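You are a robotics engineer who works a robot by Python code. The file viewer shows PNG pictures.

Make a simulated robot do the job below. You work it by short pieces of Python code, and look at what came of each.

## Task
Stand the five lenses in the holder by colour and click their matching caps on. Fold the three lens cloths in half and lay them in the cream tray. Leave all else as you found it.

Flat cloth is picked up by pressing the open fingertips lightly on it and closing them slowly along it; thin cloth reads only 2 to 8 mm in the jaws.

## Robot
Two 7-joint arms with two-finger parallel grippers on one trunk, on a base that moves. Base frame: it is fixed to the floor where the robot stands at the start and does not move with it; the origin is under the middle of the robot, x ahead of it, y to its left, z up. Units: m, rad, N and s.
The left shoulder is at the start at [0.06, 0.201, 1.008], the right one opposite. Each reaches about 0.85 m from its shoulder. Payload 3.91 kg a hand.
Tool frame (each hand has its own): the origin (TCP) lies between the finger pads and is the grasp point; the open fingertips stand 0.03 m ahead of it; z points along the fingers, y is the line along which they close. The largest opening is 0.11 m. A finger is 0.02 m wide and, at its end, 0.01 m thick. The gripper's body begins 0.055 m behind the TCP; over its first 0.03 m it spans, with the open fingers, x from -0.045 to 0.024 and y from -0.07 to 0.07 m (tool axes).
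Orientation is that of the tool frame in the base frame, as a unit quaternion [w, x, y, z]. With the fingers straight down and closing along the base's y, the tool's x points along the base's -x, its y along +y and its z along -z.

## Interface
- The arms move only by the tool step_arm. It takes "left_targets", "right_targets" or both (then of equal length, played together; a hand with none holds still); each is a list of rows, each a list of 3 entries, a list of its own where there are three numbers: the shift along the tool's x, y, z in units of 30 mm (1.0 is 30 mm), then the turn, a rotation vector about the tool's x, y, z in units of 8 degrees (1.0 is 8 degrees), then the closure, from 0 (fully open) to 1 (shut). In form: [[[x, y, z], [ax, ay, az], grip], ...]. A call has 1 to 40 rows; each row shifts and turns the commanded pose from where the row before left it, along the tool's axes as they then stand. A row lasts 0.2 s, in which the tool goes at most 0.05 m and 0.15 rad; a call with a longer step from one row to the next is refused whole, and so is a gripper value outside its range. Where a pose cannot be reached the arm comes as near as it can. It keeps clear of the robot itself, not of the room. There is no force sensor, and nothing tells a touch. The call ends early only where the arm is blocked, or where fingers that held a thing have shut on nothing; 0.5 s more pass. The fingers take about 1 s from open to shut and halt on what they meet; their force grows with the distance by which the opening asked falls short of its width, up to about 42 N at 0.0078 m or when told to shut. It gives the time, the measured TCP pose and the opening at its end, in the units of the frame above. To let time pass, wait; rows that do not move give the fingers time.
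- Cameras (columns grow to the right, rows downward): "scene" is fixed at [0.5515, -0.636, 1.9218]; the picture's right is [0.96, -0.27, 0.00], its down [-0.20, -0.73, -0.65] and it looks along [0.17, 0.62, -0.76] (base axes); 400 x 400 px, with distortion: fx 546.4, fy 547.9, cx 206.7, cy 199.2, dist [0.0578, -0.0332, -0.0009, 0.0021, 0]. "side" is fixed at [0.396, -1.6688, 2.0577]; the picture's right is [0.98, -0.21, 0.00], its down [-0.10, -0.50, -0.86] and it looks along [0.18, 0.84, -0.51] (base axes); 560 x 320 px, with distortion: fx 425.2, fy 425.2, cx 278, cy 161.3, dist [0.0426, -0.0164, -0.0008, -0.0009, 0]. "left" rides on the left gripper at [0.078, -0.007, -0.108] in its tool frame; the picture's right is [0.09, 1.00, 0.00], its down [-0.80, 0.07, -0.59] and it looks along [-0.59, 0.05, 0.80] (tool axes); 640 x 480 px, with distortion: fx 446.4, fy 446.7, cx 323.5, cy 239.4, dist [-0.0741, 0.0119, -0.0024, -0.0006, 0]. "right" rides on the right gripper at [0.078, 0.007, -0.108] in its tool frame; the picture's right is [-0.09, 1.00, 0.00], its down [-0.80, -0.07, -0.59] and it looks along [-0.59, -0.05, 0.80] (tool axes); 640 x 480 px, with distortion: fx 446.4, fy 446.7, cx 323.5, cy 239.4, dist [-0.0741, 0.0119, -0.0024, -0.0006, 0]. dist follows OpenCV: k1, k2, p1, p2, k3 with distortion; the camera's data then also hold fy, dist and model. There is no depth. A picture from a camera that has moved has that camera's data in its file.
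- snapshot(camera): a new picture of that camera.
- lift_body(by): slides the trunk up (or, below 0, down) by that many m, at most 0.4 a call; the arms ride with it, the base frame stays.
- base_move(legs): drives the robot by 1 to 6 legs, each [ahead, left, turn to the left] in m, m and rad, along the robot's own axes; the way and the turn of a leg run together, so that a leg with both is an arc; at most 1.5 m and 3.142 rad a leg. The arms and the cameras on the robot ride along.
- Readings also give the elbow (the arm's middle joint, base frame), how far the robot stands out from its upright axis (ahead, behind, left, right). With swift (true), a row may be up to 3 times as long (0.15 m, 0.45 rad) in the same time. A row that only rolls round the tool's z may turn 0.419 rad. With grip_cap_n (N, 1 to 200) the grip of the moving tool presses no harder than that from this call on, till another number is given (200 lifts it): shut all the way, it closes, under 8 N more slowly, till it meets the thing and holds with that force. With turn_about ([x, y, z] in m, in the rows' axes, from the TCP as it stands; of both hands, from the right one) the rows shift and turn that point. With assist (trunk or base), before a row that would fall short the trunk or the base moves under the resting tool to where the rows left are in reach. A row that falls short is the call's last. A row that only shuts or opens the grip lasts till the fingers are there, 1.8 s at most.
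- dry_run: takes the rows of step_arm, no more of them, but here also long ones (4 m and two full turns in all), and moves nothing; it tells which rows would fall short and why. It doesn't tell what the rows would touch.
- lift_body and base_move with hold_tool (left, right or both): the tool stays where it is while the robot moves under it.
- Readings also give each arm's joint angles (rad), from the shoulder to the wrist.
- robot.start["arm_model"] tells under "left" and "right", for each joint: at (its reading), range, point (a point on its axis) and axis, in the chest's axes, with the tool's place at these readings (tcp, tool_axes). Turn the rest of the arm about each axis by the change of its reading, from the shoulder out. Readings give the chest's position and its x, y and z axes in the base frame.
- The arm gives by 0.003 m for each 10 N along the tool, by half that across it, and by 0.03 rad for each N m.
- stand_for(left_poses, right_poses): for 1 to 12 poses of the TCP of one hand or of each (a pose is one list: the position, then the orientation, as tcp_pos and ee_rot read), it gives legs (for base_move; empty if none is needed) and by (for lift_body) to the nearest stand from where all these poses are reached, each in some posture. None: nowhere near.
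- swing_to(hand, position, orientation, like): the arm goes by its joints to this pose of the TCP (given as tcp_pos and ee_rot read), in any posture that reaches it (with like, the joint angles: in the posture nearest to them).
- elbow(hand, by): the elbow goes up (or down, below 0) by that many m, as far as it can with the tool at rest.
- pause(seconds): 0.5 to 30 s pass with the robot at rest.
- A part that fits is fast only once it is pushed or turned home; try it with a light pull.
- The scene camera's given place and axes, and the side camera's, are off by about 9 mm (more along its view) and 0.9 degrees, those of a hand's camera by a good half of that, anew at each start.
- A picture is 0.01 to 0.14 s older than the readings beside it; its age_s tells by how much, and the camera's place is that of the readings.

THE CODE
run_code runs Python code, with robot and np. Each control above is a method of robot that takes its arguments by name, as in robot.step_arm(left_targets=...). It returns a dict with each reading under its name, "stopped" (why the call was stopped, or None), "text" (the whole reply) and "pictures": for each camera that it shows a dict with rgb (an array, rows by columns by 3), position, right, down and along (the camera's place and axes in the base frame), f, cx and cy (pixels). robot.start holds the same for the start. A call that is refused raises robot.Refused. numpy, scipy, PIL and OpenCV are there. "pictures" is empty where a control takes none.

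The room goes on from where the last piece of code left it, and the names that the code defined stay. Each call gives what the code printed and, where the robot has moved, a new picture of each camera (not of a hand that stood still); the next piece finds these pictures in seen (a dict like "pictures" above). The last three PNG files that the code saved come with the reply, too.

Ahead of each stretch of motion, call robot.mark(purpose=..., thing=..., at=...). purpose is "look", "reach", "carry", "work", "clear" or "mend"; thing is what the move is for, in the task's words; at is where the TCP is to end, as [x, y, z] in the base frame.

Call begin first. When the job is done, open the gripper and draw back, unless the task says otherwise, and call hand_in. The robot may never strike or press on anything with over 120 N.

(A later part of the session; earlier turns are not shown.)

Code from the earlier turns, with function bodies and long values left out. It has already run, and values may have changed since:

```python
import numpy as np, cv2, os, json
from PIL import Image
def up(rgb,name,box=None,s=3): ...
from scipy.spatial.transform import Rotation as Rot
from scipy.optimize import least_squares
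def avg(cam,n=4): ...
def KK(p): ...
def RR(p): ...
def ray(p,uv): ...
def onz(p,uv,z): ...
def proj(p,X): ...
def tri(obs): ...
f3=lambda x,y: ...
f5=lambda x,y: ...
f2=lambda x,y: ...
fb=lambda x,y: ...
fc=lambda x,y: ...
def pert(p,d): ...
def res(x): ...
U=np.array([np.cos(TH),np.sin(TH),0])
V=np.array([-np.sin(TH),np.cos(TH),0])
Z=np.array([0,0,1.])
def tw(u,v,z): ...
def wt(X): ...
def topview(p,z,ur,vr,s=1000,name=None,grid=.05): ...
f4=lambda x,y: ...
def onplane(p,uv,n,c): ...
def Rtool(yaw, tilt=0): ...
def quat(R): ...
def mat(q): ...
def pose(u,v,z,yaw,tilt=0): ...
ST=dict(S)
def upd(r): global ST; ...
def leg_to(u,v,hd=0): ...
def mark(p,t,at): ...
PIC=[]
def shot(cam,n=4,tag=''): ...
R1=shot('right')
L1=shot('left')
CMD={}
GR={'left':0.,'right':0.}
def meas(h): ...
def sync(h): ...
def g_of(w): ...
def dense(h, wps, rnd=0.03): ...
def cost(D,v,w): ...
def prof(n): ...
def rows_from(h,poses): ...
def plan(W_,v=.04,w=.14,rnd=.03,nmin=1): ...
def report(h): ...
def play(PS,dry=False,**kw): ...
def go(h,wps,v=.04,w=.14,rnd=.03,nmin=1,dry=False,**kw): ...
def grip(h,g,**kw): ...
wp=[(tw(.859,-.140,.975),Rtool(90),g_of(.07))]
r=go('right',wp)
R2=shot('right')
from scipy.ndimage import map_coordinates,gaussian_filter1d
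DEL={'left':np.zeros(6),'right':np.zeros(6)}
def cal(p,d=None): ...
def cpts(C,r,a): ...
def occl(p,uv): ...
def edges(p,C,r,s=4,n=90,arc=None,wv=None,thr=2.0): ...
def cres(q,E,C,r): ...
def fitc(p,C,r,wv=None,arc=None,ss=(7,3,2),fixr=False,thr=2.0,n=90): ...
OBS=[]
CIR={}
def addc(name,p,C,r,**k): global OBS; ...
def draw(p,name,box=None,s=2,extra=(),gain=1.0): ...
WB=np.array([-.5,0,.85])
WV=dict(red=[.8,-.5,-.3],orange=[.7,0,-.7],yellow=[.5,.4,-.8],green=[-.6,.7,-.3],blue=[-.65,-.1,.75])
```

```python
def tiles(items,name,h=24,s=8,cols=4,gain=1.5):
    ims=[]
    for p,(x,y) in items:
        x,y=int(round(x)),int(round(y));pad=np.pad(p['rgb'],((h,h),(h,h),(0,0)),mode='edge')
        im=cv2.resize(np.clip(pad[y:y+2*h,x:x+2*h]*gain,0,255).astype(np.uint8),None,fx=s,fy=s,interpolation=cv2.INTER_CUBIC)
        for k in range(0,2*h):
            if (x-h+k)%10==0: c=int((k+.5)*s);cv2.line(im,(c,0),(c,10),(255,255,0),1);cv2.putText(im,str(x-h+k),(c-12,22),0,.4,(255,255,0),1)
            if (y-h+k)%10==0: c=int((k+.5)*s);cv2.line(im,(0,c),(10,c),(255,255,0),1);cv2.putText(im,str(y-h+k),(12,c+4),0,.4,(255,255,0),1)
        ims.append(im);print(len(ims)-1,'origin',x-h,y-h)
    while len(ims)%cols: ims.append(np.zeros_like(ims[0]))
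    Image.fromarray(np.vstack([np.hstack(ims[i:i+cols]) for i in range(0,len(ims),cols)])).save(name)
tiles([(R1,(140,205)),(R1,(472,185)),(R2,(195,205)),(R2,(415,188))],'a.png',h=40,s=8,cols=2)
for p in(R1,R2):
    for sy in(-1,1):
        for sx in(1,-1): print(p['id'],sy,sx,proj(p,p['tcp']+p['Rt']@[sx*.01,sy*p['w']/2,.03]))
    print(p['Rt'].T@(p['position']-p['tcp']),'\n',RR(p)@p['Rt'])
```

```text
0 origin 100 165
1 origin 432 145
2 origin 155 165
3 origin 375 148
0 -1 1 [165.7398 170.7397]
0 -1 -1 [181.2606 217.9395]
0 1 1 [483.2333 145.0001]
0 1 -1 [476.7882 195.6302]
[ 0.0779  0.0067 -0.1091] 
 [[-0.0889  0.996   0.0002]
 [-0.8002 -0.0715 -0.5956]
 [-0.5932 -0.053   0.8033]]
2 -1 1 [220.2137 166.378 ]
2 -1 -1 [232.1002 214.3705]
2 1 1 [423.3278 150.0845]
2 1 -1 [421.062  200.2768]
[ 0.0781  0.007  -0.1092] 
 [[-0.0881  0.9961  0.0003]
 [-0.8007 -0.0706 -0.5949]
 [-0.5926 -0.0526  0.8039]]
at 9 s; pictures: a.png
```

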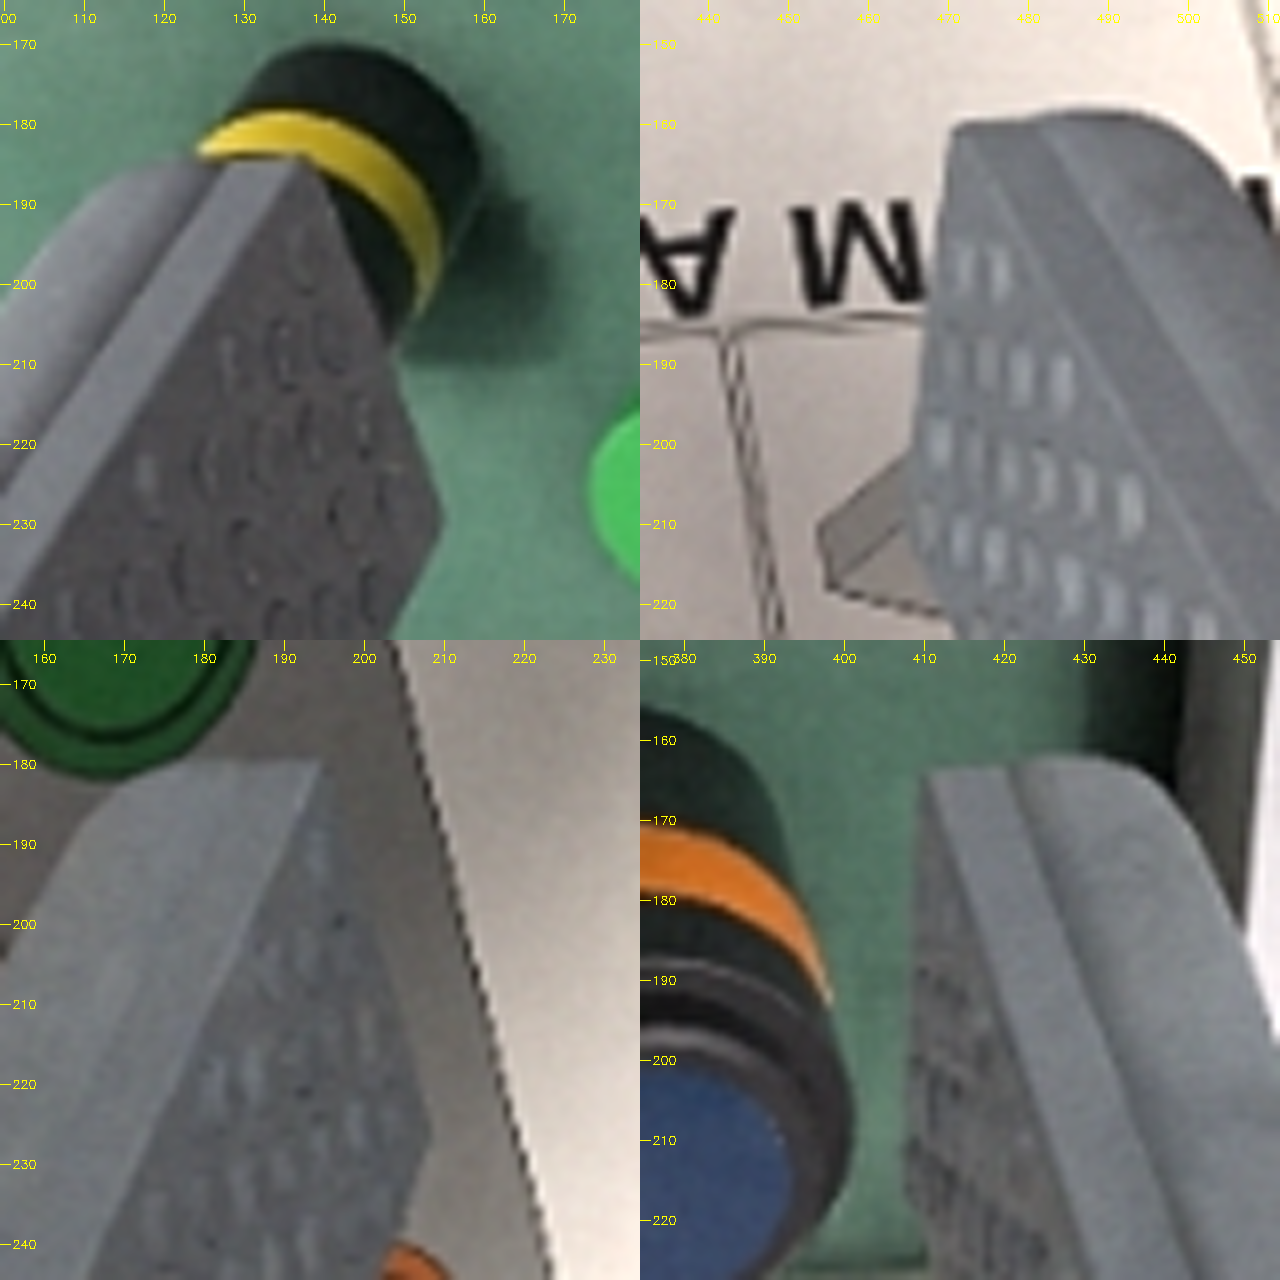

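```python
from scipy.sparse import lil_matrix
def blob(p,xy,wv,rad):
    x,y=xy;yy,xx=np.mgrid[:480,:640];m=(xx-x)**2+(yy-y)**2<rad**2
    f=p['rgb']@np.array(wv)/(p['rgb'].sum(2)+30);c=np.median(f[(xx-x)**2+(yy-y)**2<9]);b=np.median(f[m&((xx-x)**2+(yy-y)**2>(rad-2)**2)])
    k=((f-b)/(c-b)>.5)&m;cn=max(cv2.findContours(cv2.morphologyEx(k.astype(np.uint8),cv2.MORPH_CLOSE,np.ones((5,5))),cv2.RETR_EXTERNAL,cv2.CHAIN_APPROX_NONE)[0],key=len)
    return np.array(cv2.fitEllipse(cn)[0])
PT=[]
for nm,a,b,ra,rb in[('blue',(327,127),(150,93),17,34),('green',(363,125),(169,157),17,29),('red',(470.5,118),(212,298),14,19)]:
    PT+=[('s_'+nm,R1,blob(R1,a,WV[nm],ra)),('s_'+nm,R2,blob(R2,b,WV[nm],rb))]
PT+=[('s_c1',R1,np.array(f3(906,333))),('s_c1',R2,np.array(f2(344,65))),('s_c2',R1,np.array(f3(909,434))),('s_c2',R2,np.array(f2(211,108)))]
print([(a,c) for a,b,c in PT])
FING={'right':[(.11,-1,1,(137.6,183.6)),(.11,-1,-1,(155,229.5)),(.11,1,1,(470.7,160)),(.11,1,-1,(465,209)),(.0701,-1,1,(195,179.5)),(.0701,-1,-1,(208.5,226)),(.0701,1,1,(410,163.7)),(.0701,1,-1,(407.3,214))],'left':[]}
EXT={}
def set_ext():
    for h in('left','right'):
        ps=[p for p in PIC if p['cam']==h]
        EXT[h]=(np.mean([p['Rt'].T@(p['position']-p['tcp']) for p in ps],0),Rot.from_matrix([p['Rt'].T@RR(p).T for p in ps]).mean().as_matrix())
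set_ext()
def toolcam(h,d=None):
    p=dict([q for q in PIC if q['cam']==h][0]);p['position']=EXT[h][0];p['right'],p['down'],p['along']=EXT[h][1].T;return cal(p,d)
def tpose(p):
    t,E=EXT[p['cam']];R=Rot.from_matrix(RR(p).T@E.T).as_matrix();return p['position']-R@t,R
PTS={};FP={'right':np.array([.0012,.01,.03]),'left':np.array([.0012,.01,.03])};VN={}
def pj(q,X):
    Y=(np.atleast_2d(X)-q['position'])@RR(q).T;x=Y[:,0]/Y[:,2];y=Y[:,1]/Y[:,2];r2=x*x+y*y;k=q['dist'];g=1+k[0]*r2+k[1]*r2*r2
    return np.c_[(x*g+2*k[2]*x*y+k[3]*(r2+2*x*x))*q['f']+q['cx'],(y*g+k[2]*(r2+2*y*y)+2*k[3]*x*y)*q['fy']+q['cy']]
def nrm(p,E): return np.c_[cv2.undistortPoints(np.array(E,float).reshape(-1,1,2),KK(p),np.array(p['dist'],float)).reshape(-1,2),np.ones(len(E))]
def conic_res(q,xn,C,r):
    M=RR(q);d=xn@M;o=q['position'];t=(C[2]-o[2])/d[:,2];X=o+d*t[:,None]-C;rho=np.hypot(X[:,0],X[:,1]);n=X/rho[:,None]
    gr=[t*(n@M[k]-np.sum(n*d,1)*M[k][2]/d[:,2]) for k in(0,1)]
    return (rho-r)/np.hypot(*gr)*q['f']
EXTRA=[]
def BA(verbose=True):
    set_ext()
    cn=sorted({o[0] for o in OBS});pn=sorted({o[0] for o in PT});vs=sorted({o[1]['id'] for o in OBS+PT})
    for n in pn:
        if n not in PTS: PTS[n]=tri([(cal(o[1]),o[2]) for o in PT if o[0]==n])[0]
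    x0=np.r_[DEL['left'],DEL['right'],FP['left'],FP['right'],np.ravel([CIR[n] for n in cn]),np.ravel([PTS[n] for n in pn]),np.ravel([VN.get(v,np.zeros(6)) for v in vs])]
    i1=18+4*len(cn);i2=i1+3*len(pn);XN=[nrm(o[1],o[2][::max(1,len(o[2])//24)]) for o in OBS]
    def unpack(x): return dict(left=x[:6],right=x[6:12]),dict(left=x[12:15],right=x[15:18]),dict(zip(cn,x[18:i1].reshape(-1,4))),dict(zip(pn,x[i1:i2].reshape(-1,3))),dict(zip(vs,x[i2:].reshape(-1,6)))
    def f(x,det=False):
        D,F,Cc,Pp,Vn=unpack(x);r=[];lab=[]
        Q={v:pert(cal(PIC[v],D[PIC[v]['cam']]),Vn[v]) for v in vs}
        for h in D:
            r.append(np.r_[D[h][:3]/.005,D[h][3:]/.008,(F[h]-[.0012,.01,.03])/[.001,.0005,.0005]]);lab.append('prior '+h)
            if FING[h]:
                X=[[sx*F[h][1],sy*(w/2+F[h][0]),F[h][2]] for w,sy,sx,_ in FING[h]]
                r.append(np.ravel(pj(toolcam(h,D[h]),X)-np.array([a[3] for a in FING[h]]))/.8);lab.append('fing '+h)
        for v in vs: r.append(np.r_[Vn[v][:3]/.0004,Vn[v][3:]/.0015]);lab.append('view %d'%v)
        for o,xn in zip(OBS,XN): r.append(conic_res(Q[o[1]['id']],xn,Cc[o[0]][:3],Cc[o[0]][3])/.6);lab.append('%s %d'%(o[0],o[1]['id']))
        for o in PT: r.append((pj(Q[o[1]['id']],Pp[o[0]])[0]-o[2])/.6);lab.append('%s %d'%(o[0],o[1]['id']))
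        r.append(np.array([(Cc[n][2]-CIR0.get(n,CIR[n])[2])/.02 for n in cn]));lab.append('zprior')
        for e in EXTRA: r.append(np.atleast_1d(e(Cc,Pp)));lab.append('extra')
        return (r,lab) if det else np.concatenate(r)
    for n in cn: CIR0.setdefault(n,CIR[n].copy())
    so=least_squares(f,x0,x_scale=1e-3,loss='soft_l1',f_scale=2,max_nfev=25)
    D,F,Cc,Pp,Vn=unpack(so.x);sg=np.sqrt(np.diag(np.linalg.pinv(so.jac.T@so.jac)));sD,_,sC,_,_=unpack(sg)
    DEL.update(D);FP.update(F);CIR.update(Cc);PTS.update(Pp);VN.update(Vn)
    print('cost',so.cost)
    for h in D: print(h,D[h],'+-',sD[h],F[h])
    if verbose:
        for n in cn: print(n,wt(Cc[n][:3]),'r %.4f'%Cc[n][3],'+-',np.round(sC[n][:3]*1e3,1))
    print('big:',[(l,round(float(np.sqrt(np.mean(a**2))),1)) for a,l in zip(*f(so.x,True)) if len(a) and np.sqrt(np.mean(a**2))>1])
CIR0={}
def same(names,k,s=.0002):
    def e(Cc,Pp):
        a=np.array([Cc[n][k] for n in names if n in Cc]);return (a-a.mean())/s if len(a)>1 else np.zeros(1)
    return e
COL=['red','orange','yellow','green','blue']
EXTRA=[same(['cap_'+c for c in COL],2),same(['ring_'+c for c in COL],2)]
BA()
```

```text
[('s_blue', array([326.6689, 127.1573])), ('s_blue', array([150.1554,  93.2881])), ('s_green', array([362.5774, 124.768 ])), ('s_green', array([169.1418, 157.1351])), ('s_red', array([470.7094, 117.8818])), ('s_red', array([211.7426, 297.3626])), ('s_c1', array([301.6667, 110.6667])), ('s_c1', array([171.75,  32.25])), ('s_c2', array([302.6667, 144.3333])), ('s_c2', array([105.25,  53.75]))]
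cost 11.778755263653204
left [0. 0. 0. 0. 0. 0.] +- [0.005 0.005 0.005 0.008 0.008 0.008] [0.0012 0.01   0.03  ]
right [ 0.0061 -0.0063  0.0053 -0.0073  0.0051 -0.0073] +- [0.0007 0.0006 0.0013 0.0033 0.0038 0.002 ] [0.0008 0.0097 0.0299]
cap_blue [ 0.834  -0.4049  0.815 ] r 0.0234 +- [ 4.3  5.7 11.5]
cap_green [ 1.073  -0.3392  0.815 ] r 0.0215 +- [ 9.3  2.2 11.5]
cap_yellow [ 0.8648 -0.3265  0.815 ] r 0.0196 +- [ 4.2  3.5 11.5]
gl_blue [ 1.0121 -0.2591  0.86  ] r 0.0168 +- [13.3  1.3 20. ]
gl_green [ 0.8611 -0.1347  0.8573] r 0.0150 +- [0.5 0.8 2.1]
gl_orange [ 0.8252 -0.0621  0.845 ] r 0.0112 +- [ 6.9 11.9 20. ]
gl_red [ 0.9081 -0.4147  0.845 ] r 0.0088 +- [11.2  9.3 20. ]
ring_orange [ 0.7376 -0.1754  0.828 ] r 0.0238 +- [ 6.7  0.8 14.1]
ring_red [ 0.7375 -0.1023  0.828 ] r 0.0218 +- [ 8.3  3.9 14.1]
big: []
at 9 s; pictures: none, as the robot has not moved
```

```python
def calv(p): return pert(cal(p),VN.get(p['id'],np.zeros(6)))
def ring(p,C,z,r,n=70): return pj(calv(p),cpts([C[0],C[1],z],r,np.linspace(0,2*np.pi,n)))
C=CIR['gl_green'];Co=CIR['gl_orange'];Cr=CIR['ring_red']
draw(R2,'a.png',(250,30,420,250),6,extra=[ring(R2,C,C[2],.018),ring(R2,C,C[2]-.007,.02),ring(R2,C,.803,.02),ring(R2,Co,.845,.014),ring(R2,Co,.838,.016),ring(R2,Co,.803,.016)],gain=2.2)
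draw(R2,'b.png',(430,0,640,210),6,extra=[ring(R2,Cr,.828,.015),ring(R2,Cr,.808,.015)],gain=1.5)
```

```text
at 9 s; pictures: a.png, b.png
```

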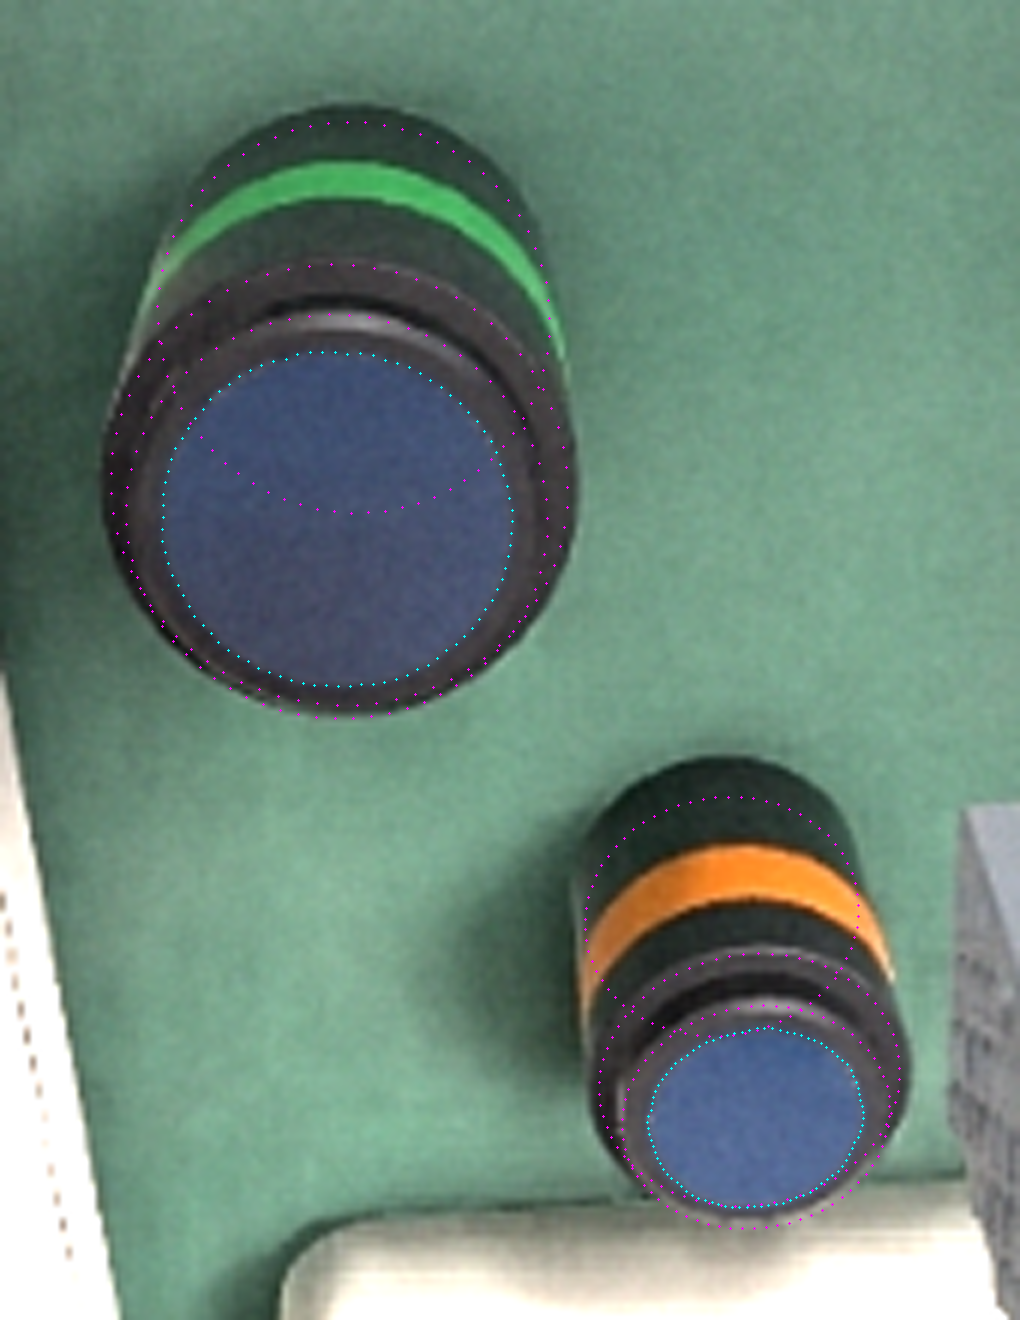

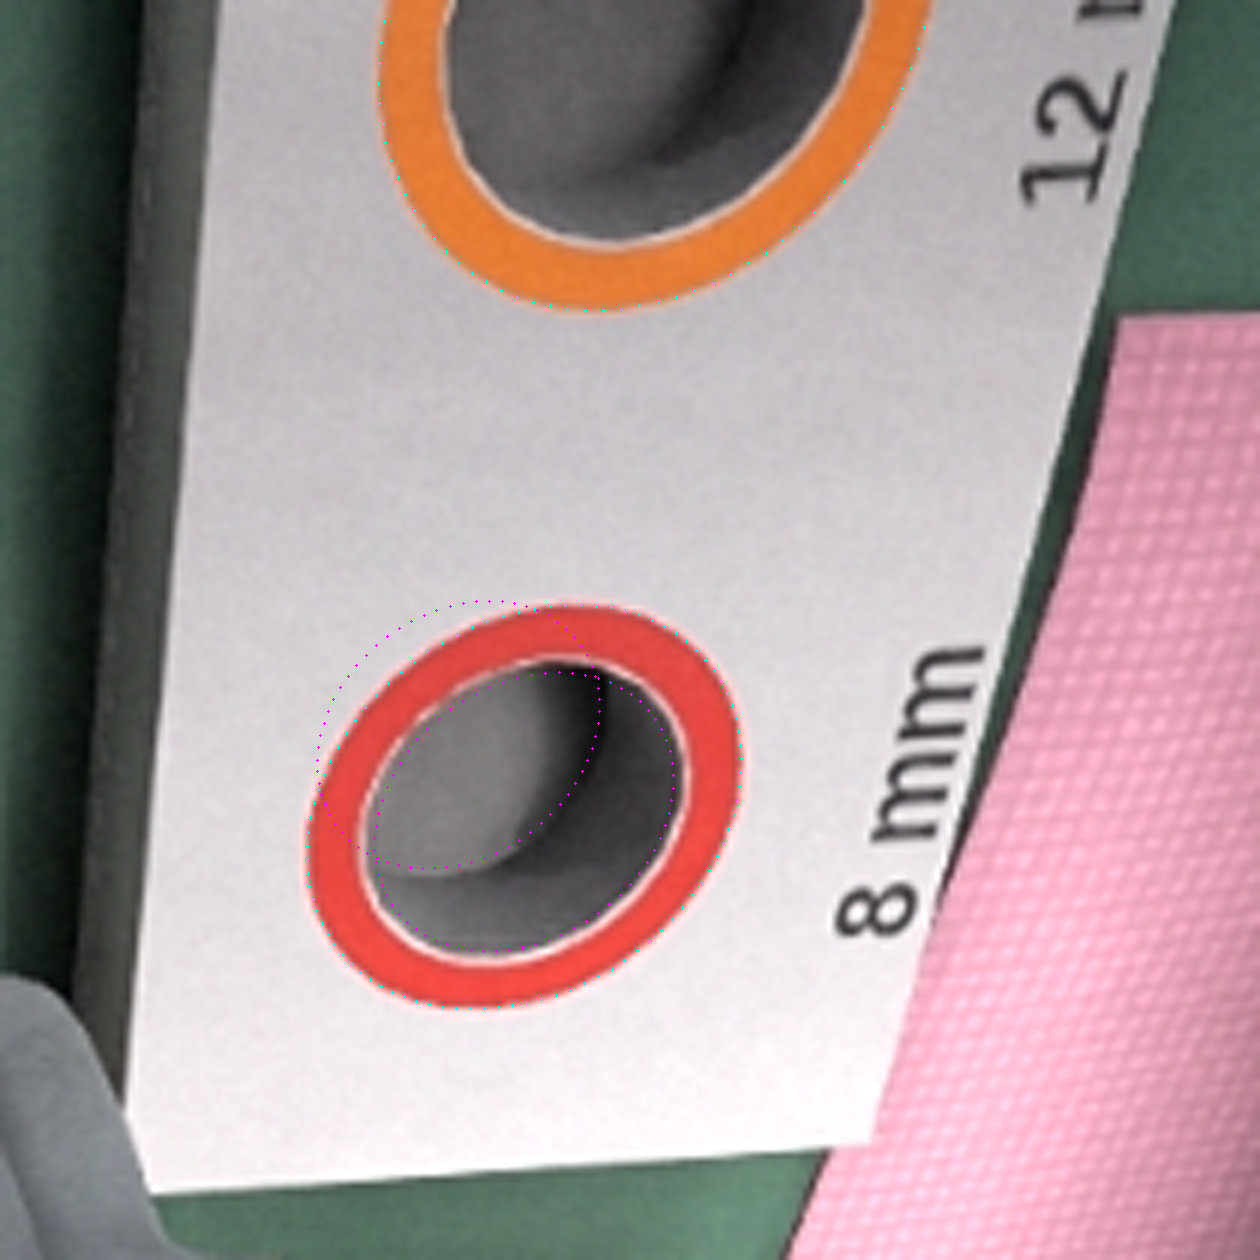

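```python
C=CIR['gl_green']
mark('reach','green lens',[C[0],C[1],.859])
r=go('right',[([C[0]+.0005,C[1]+.001,.858],Rtool(90),g_of(.062))],v=.03)
R3=shot('right')
addc('gl_green',R3,CIR['gl_green'][:3],CIR['gl_green'][3],wv=WB,thr=1,ss=(10,4,2))
draw(R3,'a.png',None,2,gain=1.5,extra=[ring(R3,CIR['gl_orange'],.845,.0112),ring(R3,CIR['ring_red'],.828,.0218)])
```

```text
right at [ 0.8611 -0.1348  0.859 ] err mm [-0.9 -0.8  1. ] rot deg [ 0.19  0.13 -0.27] w 0.0639 t 10.2
gl_green 3 [ 0.8612 -0.1345  0.8573] r 0.0149 n 90 sd 0.20
at 10 s; pictures: scene, right, side, a.png
```

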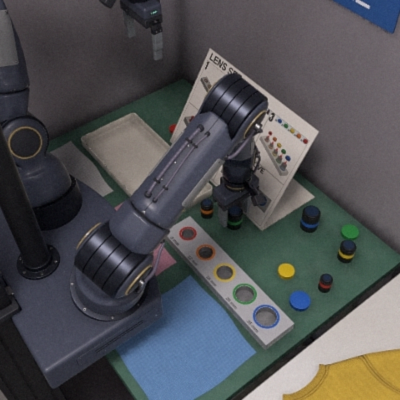

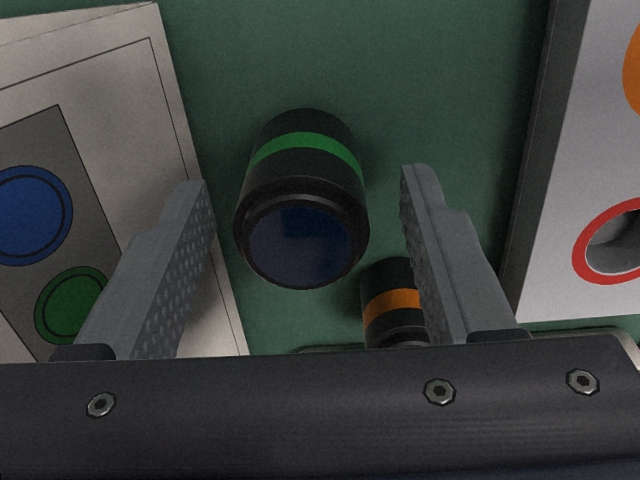

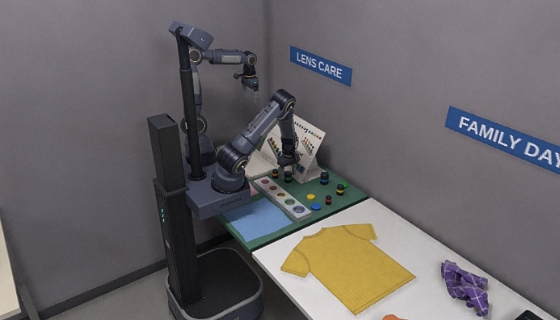

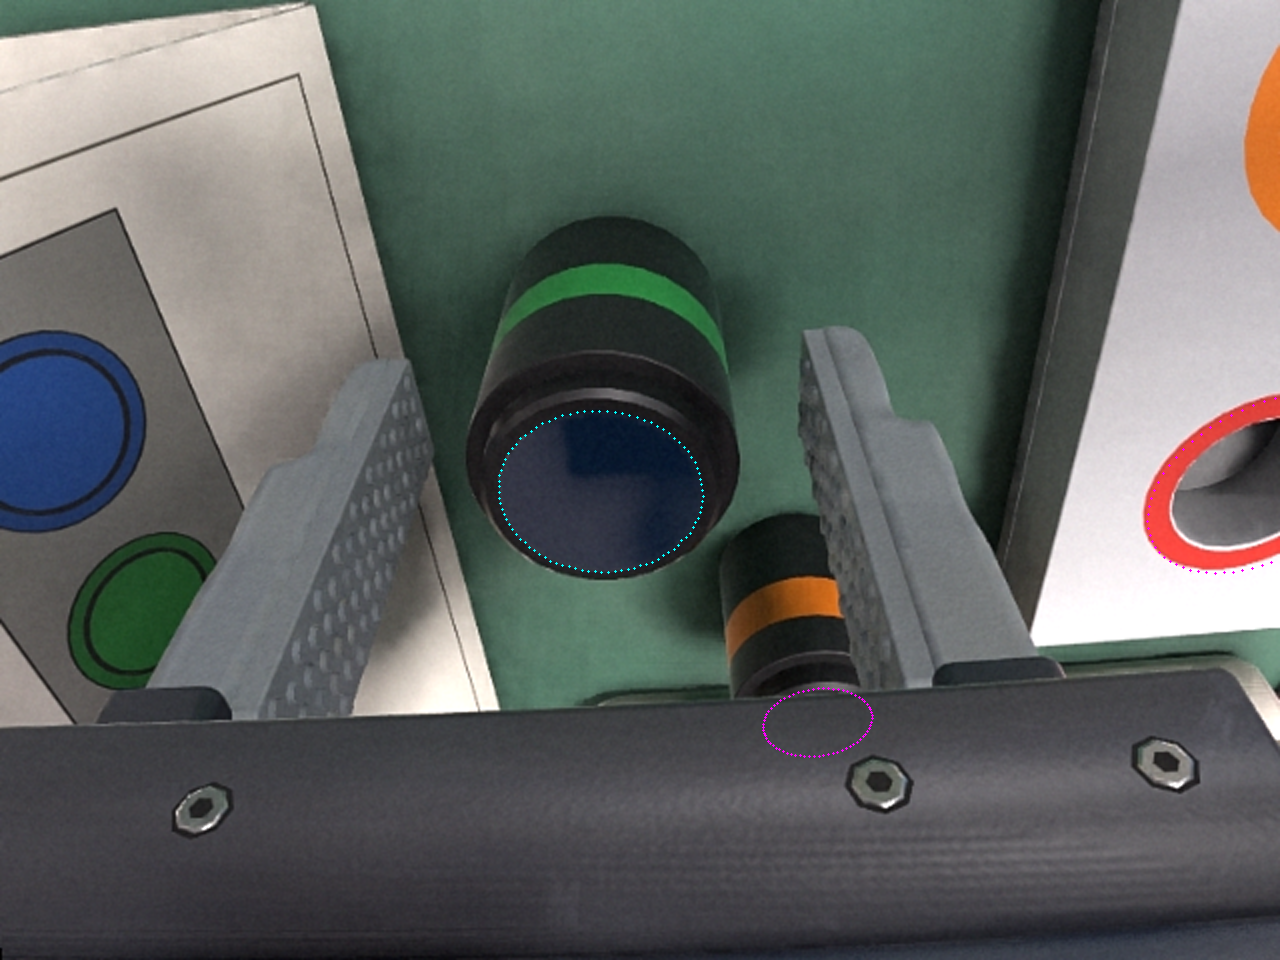

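```python
addc('ring_red',R3,CIR['ring_red'][:3],CIR['ring_red'][3],wv=WV['red'])
PT+=[('s_c1',R3,np.array(f2(117,208)))]
C=CIR['gl_green']
addc('bot_green',R3,[C[0],C[1],.8],.021,arc=(215,330),wv=[-.3,-.9,-.3],thr=.7)
addc('bot_green',R2,[C[0],C[1],.8],.021,arc=(215,330),wv=[-.3,-.9,-.3],thr=.7)
def coax(a,b): return lambda Cc,Pp:(Cc[a][:2]-Cc[b][:2])/.0001
EXTRA.append(coax('bot_green','gl_green'))
BA()
p,R=CMD['right'];CMD['right']=(p+tw(-.0007,-.0009,.001),R)
mark('reach','green lens',CMD['right'][0])
r=grip('right',1,grip_cap_n=18)
R4=shot('right')
print(fitc(R4,CIR['gl_green'][:3],.015,wv=WB,thr=1)[:2],CIR['gl_green'])
draw(R4,'a.png',(150,60,470,340),4,gain=1.8,extra=[ring(R4,CIR['gl_green'],CIR['gl_green'][2],CIR['gl_green'][3]),ring(R4,CIR['bot_green'],CIR['bot_green'][2],CIR['bot_green'][3])])
```

```text
ring_red 3 [ 0.739  -0.1032  0.828 ] r 0.0215 n 50 sd 0.09
bot_green 3 [ 0.8613 -0.1341  0.8   ] r 0.0211 n 83 sd 0.16
bot_green 2 [ 0.8611 -0.1349  0.8   ] r 0.0208 n 82 sd 0.13
cost 16.394310459831495
left [0. 0. 0. 0. 0. 0.] +- [0.005 0.005 0.005 0.008 0.008 0.008] [0.0012 0.01   0.03  ]
right [ 0.0061 -0.0064  0.0049 -0.0084  0.0049 -0.0065] +- [0.0004 0.0005 0.0011 0.0023 0.0026 0.0019] [0.0009 0.0097 0.0299]
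bot_green [ 0.8612 -0.1346  0.8004] r 0.0210 +- [0.4 0.6 1.5]
cap_blue [ 0.8339 -0.4048  0.815 ] r 0.0234 +- [ 4.3  5.6 11.5]
cap_green [ 1.0732 -0.3393  0.815 ] r 0.0215 +- [ 9.2  2.  11.5]
cap_yellow [ 0.8648 -0.3264  0.815 ] r 0.0196 +- [ 4.2  3.5 11.5]
gl_blue [ 1.0123 -0.2592  0.86  ] r 0.0168 +- [13.3  1.1 20. ]
gl_green [ 0.8612 -0.1345  0.8572] r 0.0150 +- [0.3 0.6 1.1]
gl_orange [ 0.8253 -0.0617  0.845 ] r 0.0112 +- [ 6.9 12.  20. ]
gl_red [ 0.908  -0.4147  0.845 ] r 0.0089 +- [11.2  9.3 20. ]
ring_orange [ 0.7362 -0.1747  0.8251] r 0.0241 +- [0.7 0.6 1.4]
ring_red [ 0.7361 -0.1006  0.8251] r 0.0221 +- [0.8 0.7 1.3]
big: []
right at [ 0.8617 -0.1346  0.8588] err mm [ 0.4  0.3 -0.2] rot deg [-0.22  0.13 -0.27] w 0.0415 t 12.2
(array([0.8465, 0.2092, 0.8572]), np.float64(0.01504080327749315)) [0.8464 0.2082 0.8572 0.015 ]
at 12 s; pictures: scene, right, side, a.png
```

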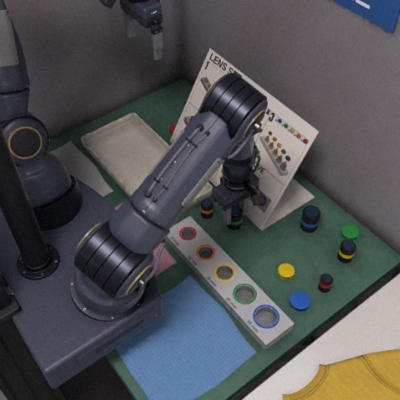

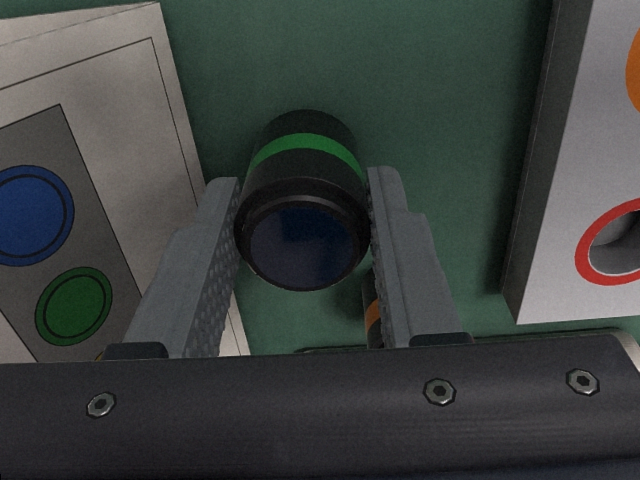

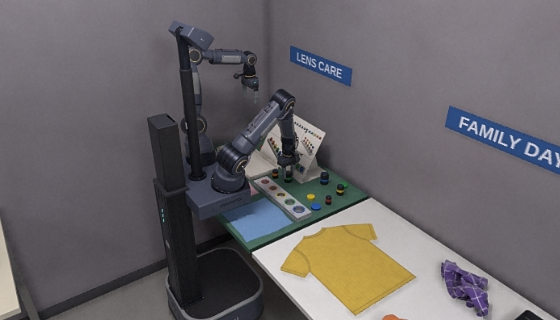

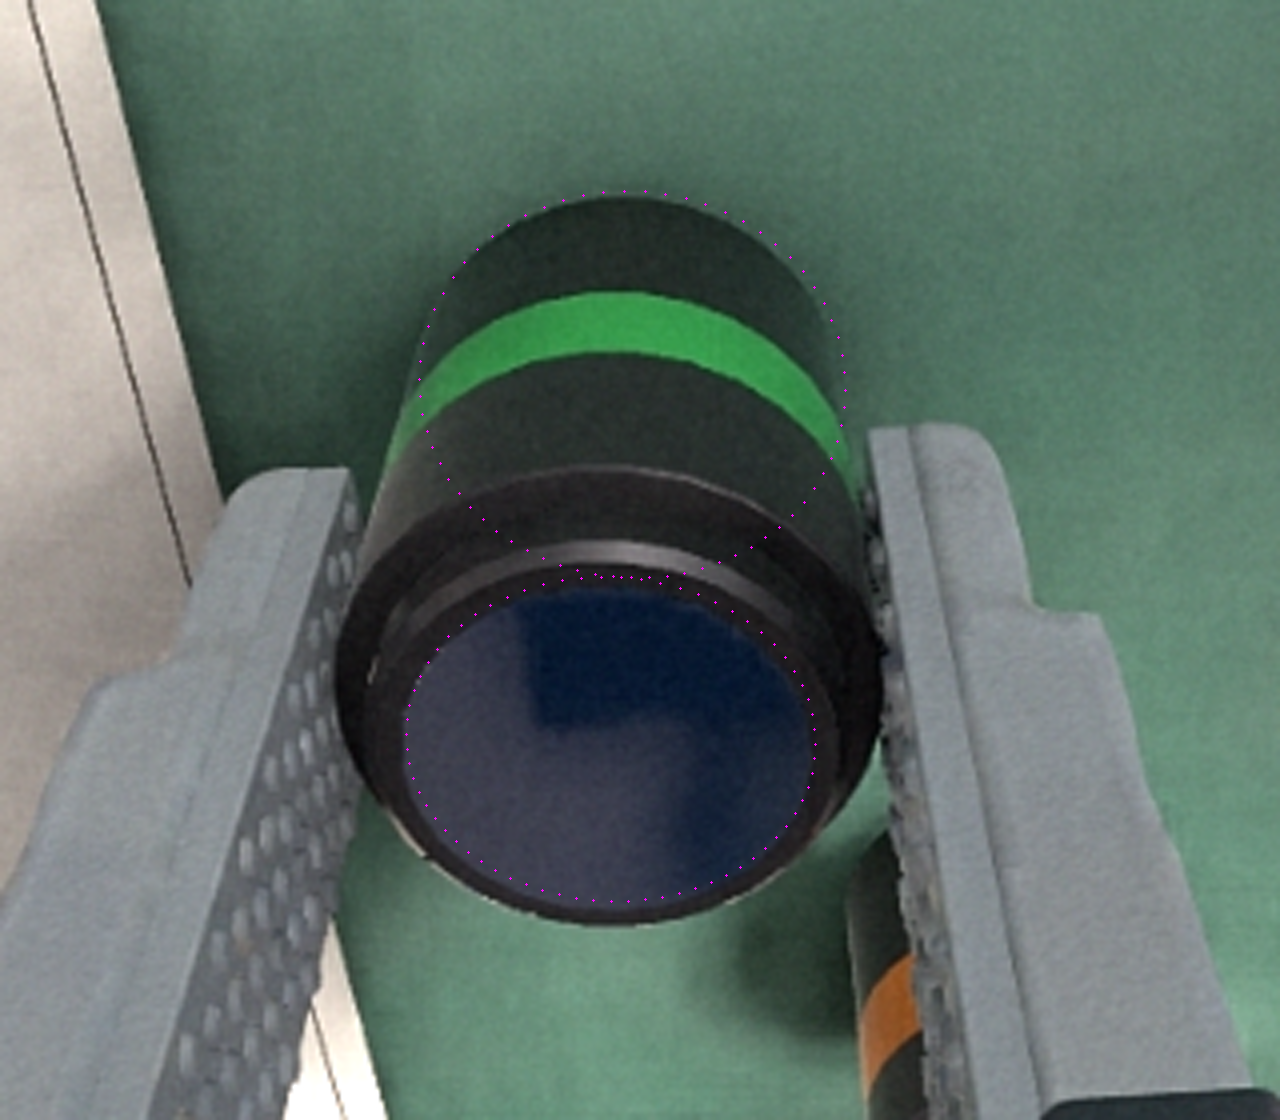

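```python
mark('carry','green lens',tw(.736,-.323,.864))
p=CMD['right'][0]
wp=[(p+[0,0,.06],),(tw(.736,-.323,.915),)]
r=go('right',wp)
R5=shot('right')
for i,c in enumerate(COL):
    CIR.setdefault('ring_'+c,np.r_[tw(.736,-.1006-.0741*i,.8251),.022+.002*i])
draw(R5,'a.png',None,2,gain=1.3,extra=[ring(R5,CIR['ring_'+c],.8251,CIR['ring_'+c][3]) for c in COL[:4]])
```

```text
right at [ 0.7357 -0.3234  0.9152] err mm [-0.3 -0.4  0.2] rot deg [-0.06  0.1  -0.27] w 0.0415 t 14.6
at 15 s; pictures: scene, right, side, a.png
```

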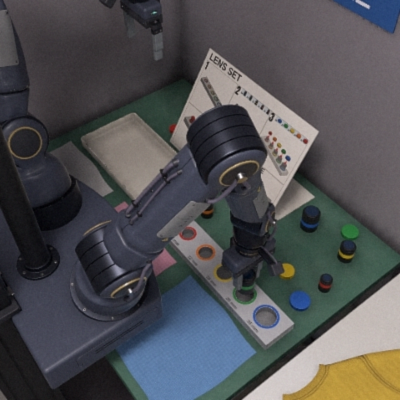

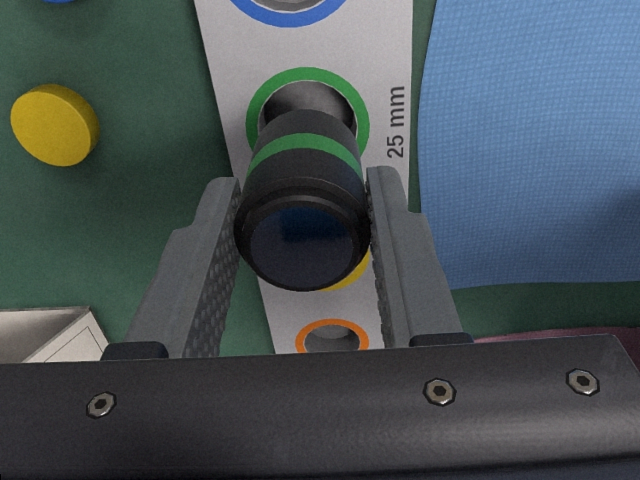

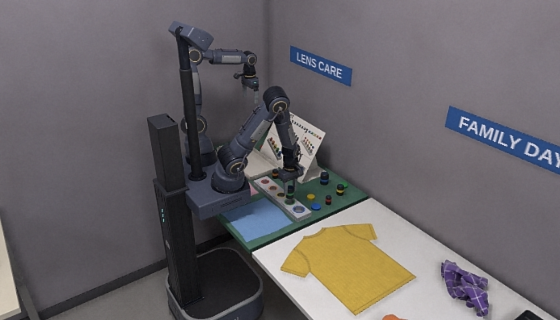

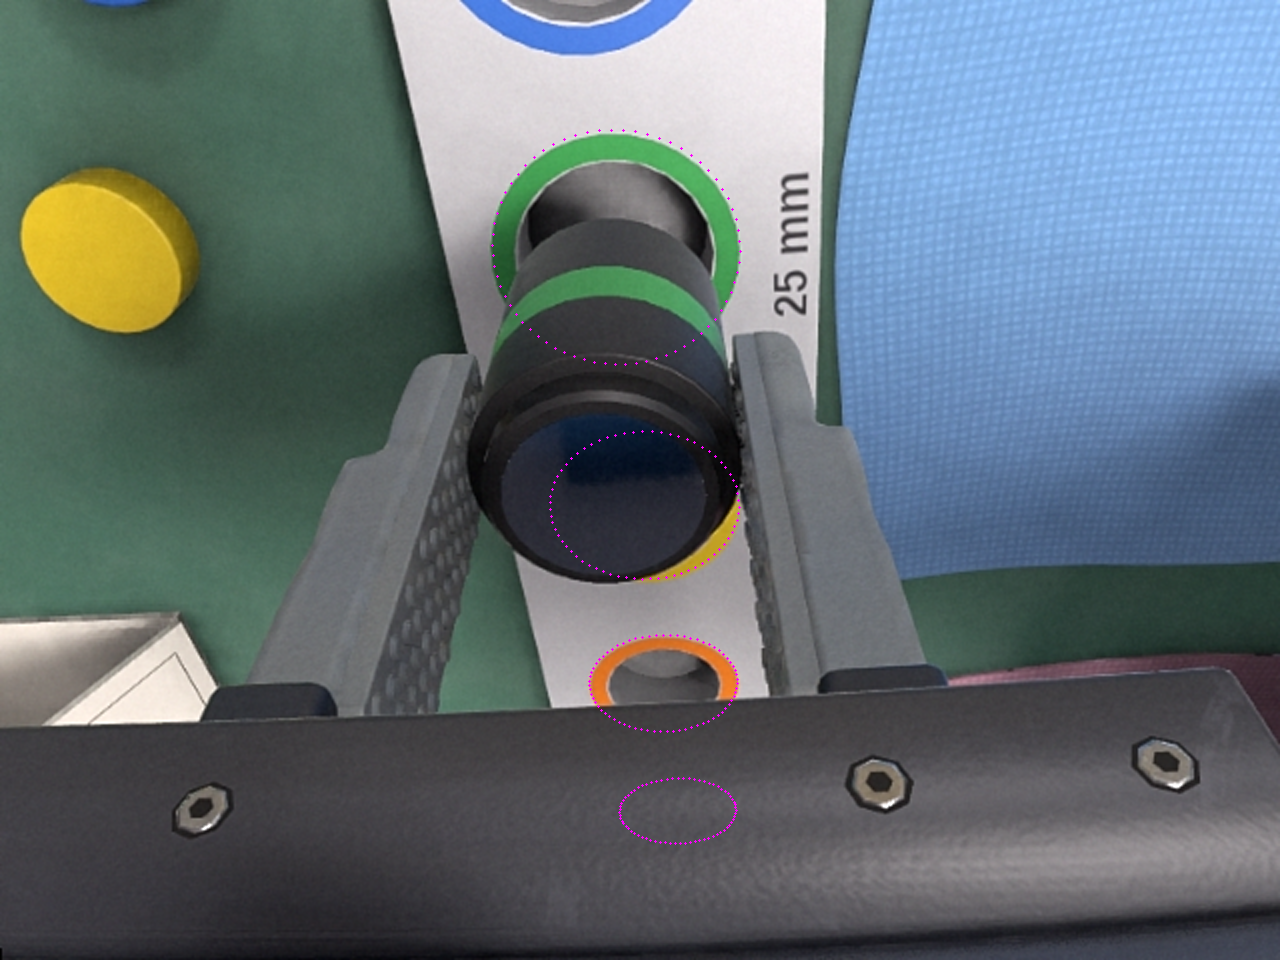

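```python
for c,arc in[('green',(160,385)),('orange',None),('blue',None),('yellow',(105,165))]:
    addc('ring_'+c,R5,CIR['ring_'+c][:3],CIR['ring_'+c][3],wv=WV[c],arc=arc,fixr=c in('blue','yellow'))
addc('cap_yellow',R5,onz(cal(R5),(53,129),.812),.02,ss=(8,4,2))
def ringrow(Cc,Pp):
    ns=[(i,Cc['ring_'+c]) for i,c in enumerate(COL) if 'ring_'+c in Cc];i=np.array([a for a,b in ns]);X=np.array([b for a,b in ns])
    A=np.c_[np.ones(len(i)),i];e=X[:,:2]-A@np.linalg.lstsq(A,X[:,:2],rcond=None)[0];rr=X[:,3]-.002*i
    return np.r_[e.ravel()/.0001,(rr-rr.mean())/.00005]
EXTRA.append(ringrow)
BA()
RAD=dict(zip(COL,[.015,.017,.019,.021,.023]))
def fitv(p,C,r,**k):
    q=calv(p);q['cam']='x'+p['cam'];return fitc(q,C,r,**k)
def occl(p,uv):
    uv=np.atleast_2d(uv)
    lim=(362-uv[:,0]*.043) if 'right' in p['cam'] else (292+uv[:,0]*.06)
    return (uv[:,0]<3)|(uv[:,0]>636)|(uv[:,1]<3)|(uv[:,1]>lim-4)
tp,Rt=tpose(R5);tp=tp+VN[R5['id']][:3];print('tcp',wt(tp))
zb=tp[2]-(.8589-.8004)
Cb=fitv(R5,[tp[0],tp[1],zb],.021,arc=(205,335),wv=[-.58,-.58,-.58],thr=.7,fixr=True);print('foot',wt(Cb[0]),Cb[1],Cb[3],len(Cb[2]))
Cg=fitv(R5,[tp[0],tp[1],zb+.0568],.015,wv=WB,thr=.7);print('glass',wt(Cg[0]),Cg[1],Cg[3],len(Cg[2]))
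draw(R5,'a.png',(150,30,470,340),4,gain=1.5,extra=[Cb[2],Cg[2]])
```

```text
ring_green 5 [ 0.7364 -0.3219  0.8251] r 0.0282 n 87 sd 0.12
ring_orange 5 [ 0.7361 -0.1735  0.8251] r 0.0241 n 45 sd 0.06
ring_blue 5 [ 0.7365 -0.3959  0.8251] r 0.0300 n 23 sd 0.10
ring_yellow 5 [ 0.7362 -0.2476  0.8251] r 0.0260 n 90 sd 0.07
cap_yellow 5 [ 0.8647 -0.3282  0.812 ] r 0.0197 n 89 sd 0.14
cost 19.013375212061092
left [0. 0. 0. 0. 0. 0.] +- [0.005 0.005 0.005 0.008 0.008 0.008] [0.0012 0.01   0.03  ]
right [ 0.0063 -0.0065  0.0049 -0.0083  0.004  -0.006 ] +- [0.0004 0.0004 0.0011 0.0019 0.0021 0.0016] [0.0009 0.0097 0.0299]
bot_green [ 0.8611 -0.1347  0.8008] r 0.0210 +- [0.3 0.6 1.4]
cap_blue [ 0.8342 -0.4073  0.8109] r 0.0237 +- [0.6 0.8 1.4]
cap_green [ 1.0758 -0.3414  0.8109] r 0.0217 +- [0.9 1.  1.4]
cap_yellow [ 0.8655 -0.3282  0.8109] r 0.0198 +- [0.5 0.7 1.3]
gl_blue [ 1.0122 -0.2594  0.86  ] r 0.0168 +- [13.3  1.  20. ]
gl_green [ 0.8611 -0.1347  0.8575] r 0.0150 +- [0.3 0.6 1.1]
gl_orange [ 0.8253 -0.0617  0.845 ] r 0.0112 +- [ 6.9 12.  20. ]
gl_red [ 0.9078 -0.415   0.845 ] r 0.0089 +- [11.1  9.3 20. ]
ring_blue [ 0.7365 -0.3963  0.8255] r 0.0300 +- [0.5 0.7 1.1]
ring_green [ 0.7365 -0.3224  0.8255] r 0.0280 +- [0.4 0.6 1.1]
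ring_orange [ 0.7364 -0.1746  0.8255] r 0.0240 +- [0.4 0.6 1.1]
ring_red [ 0.7363 -0.1007  0.8255] r 0.0220 +- [0.5 0.6 1.1]
ring_yellow [ 0.7364 -0.2485  0.8255] r 0.0260 +- [0.4 0.6 1.1]
big: []
tcp [ 0.7358 -0.3233  0.9152]
foot [ 0.735  -0.3224  0.8567] 0.021 0.40689309280608826 44
glass [ 0.7357 -0.3225  0.9135] 0.015029730515295799 0.2015268219592582 86
at 15 s; pictures: a.png
```

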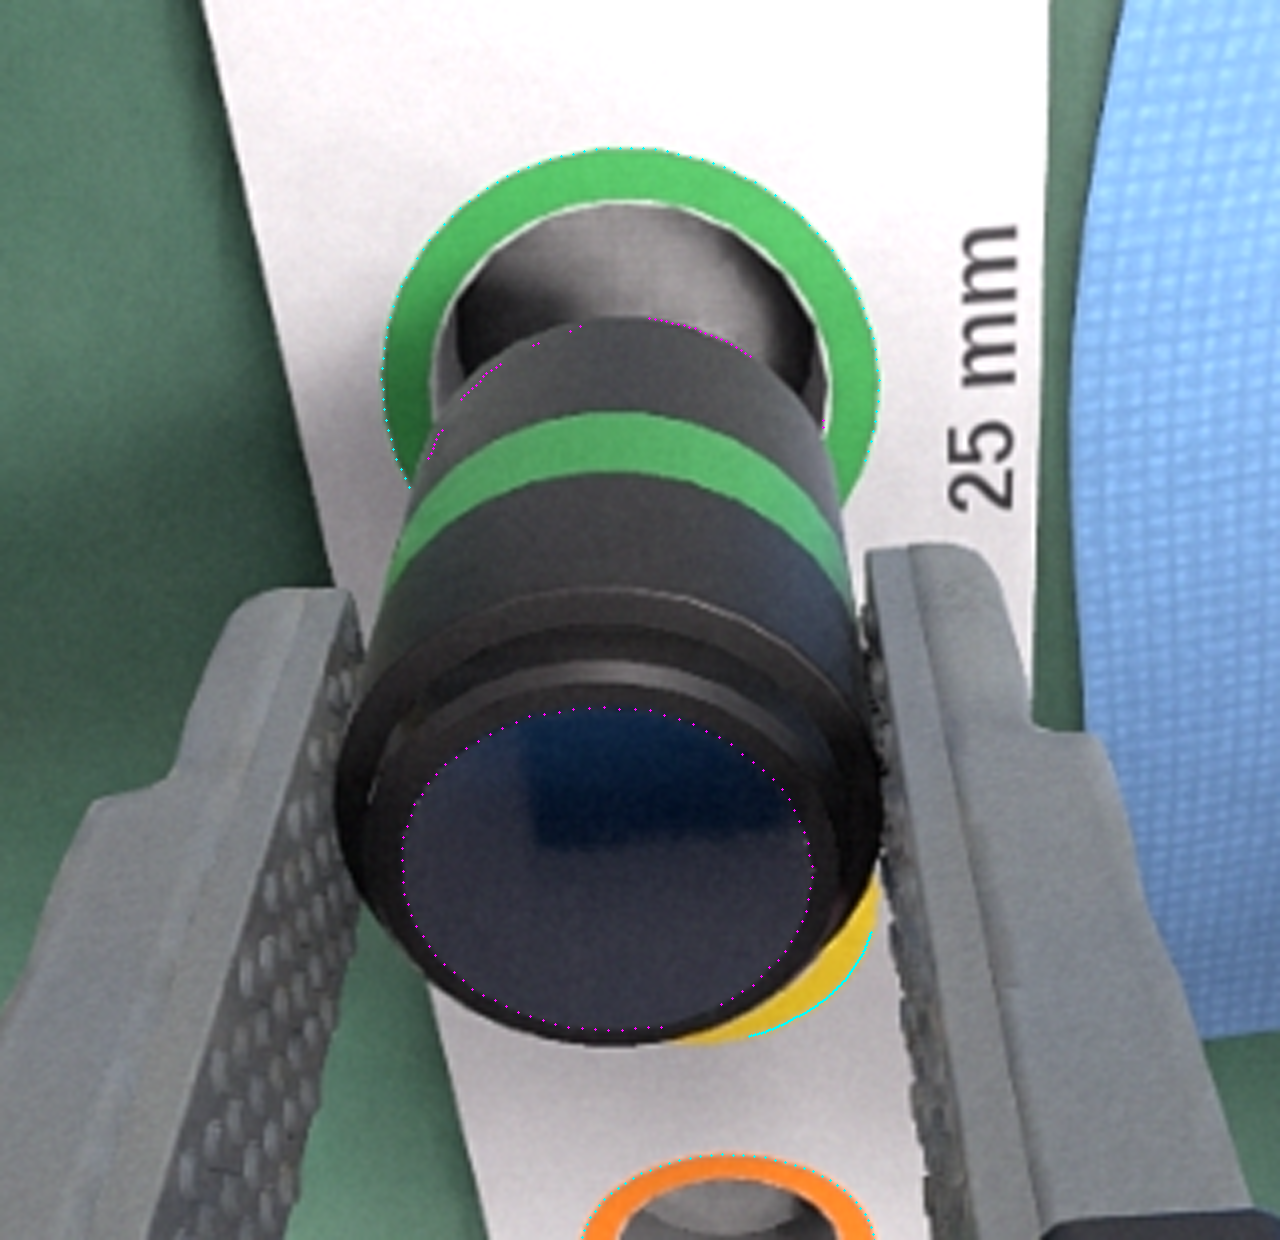

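```python
p=CMD['right'][0]
r=go('right',[(p+tw(.0008,0,-.029),)],v=.015)
R6=shot('right')
tp,Rt=tpose(R6);print(wt(tp));zb=tp[2]-.0583
Cg=fitv(R6,[tp[0],tp[1],zb+.0568],.015,wv=WB,thr=.7);print('glass',wt(Cg[0]),Cg[1],Cg[3],len(Cg[2]))
Ch=fitv(R6,CIR['ring_green'][:3],.028,wv=WV['green'],arc=(170,370));print('ring',wt(Ch[0]),Ch[1],Ch[3],len(Ch[2]))
draw(R6,'a.png',(150,30,470,340),4,gain=1.5,extra=[Ch[2],Cg[2]])
```

```text
right at [ 0.7363 -0.3232  0.8859] err mm [-0.5 -0.2 -0.1] rot deg [-0.06  0.1  -0.27] w 0.0415 t 15.4
[ 0.7363 -0.3231  0.8858]
glass [ 0.7362 -0.3224  0.8843] 0.015022700438217905 0.19477600376510606 88
ring [ 0.7363 -0.3224  0.8255] 0.028059739476429004 0.11198646801210449 90
at 15 s; pictures: scene, right, side, a.png
```

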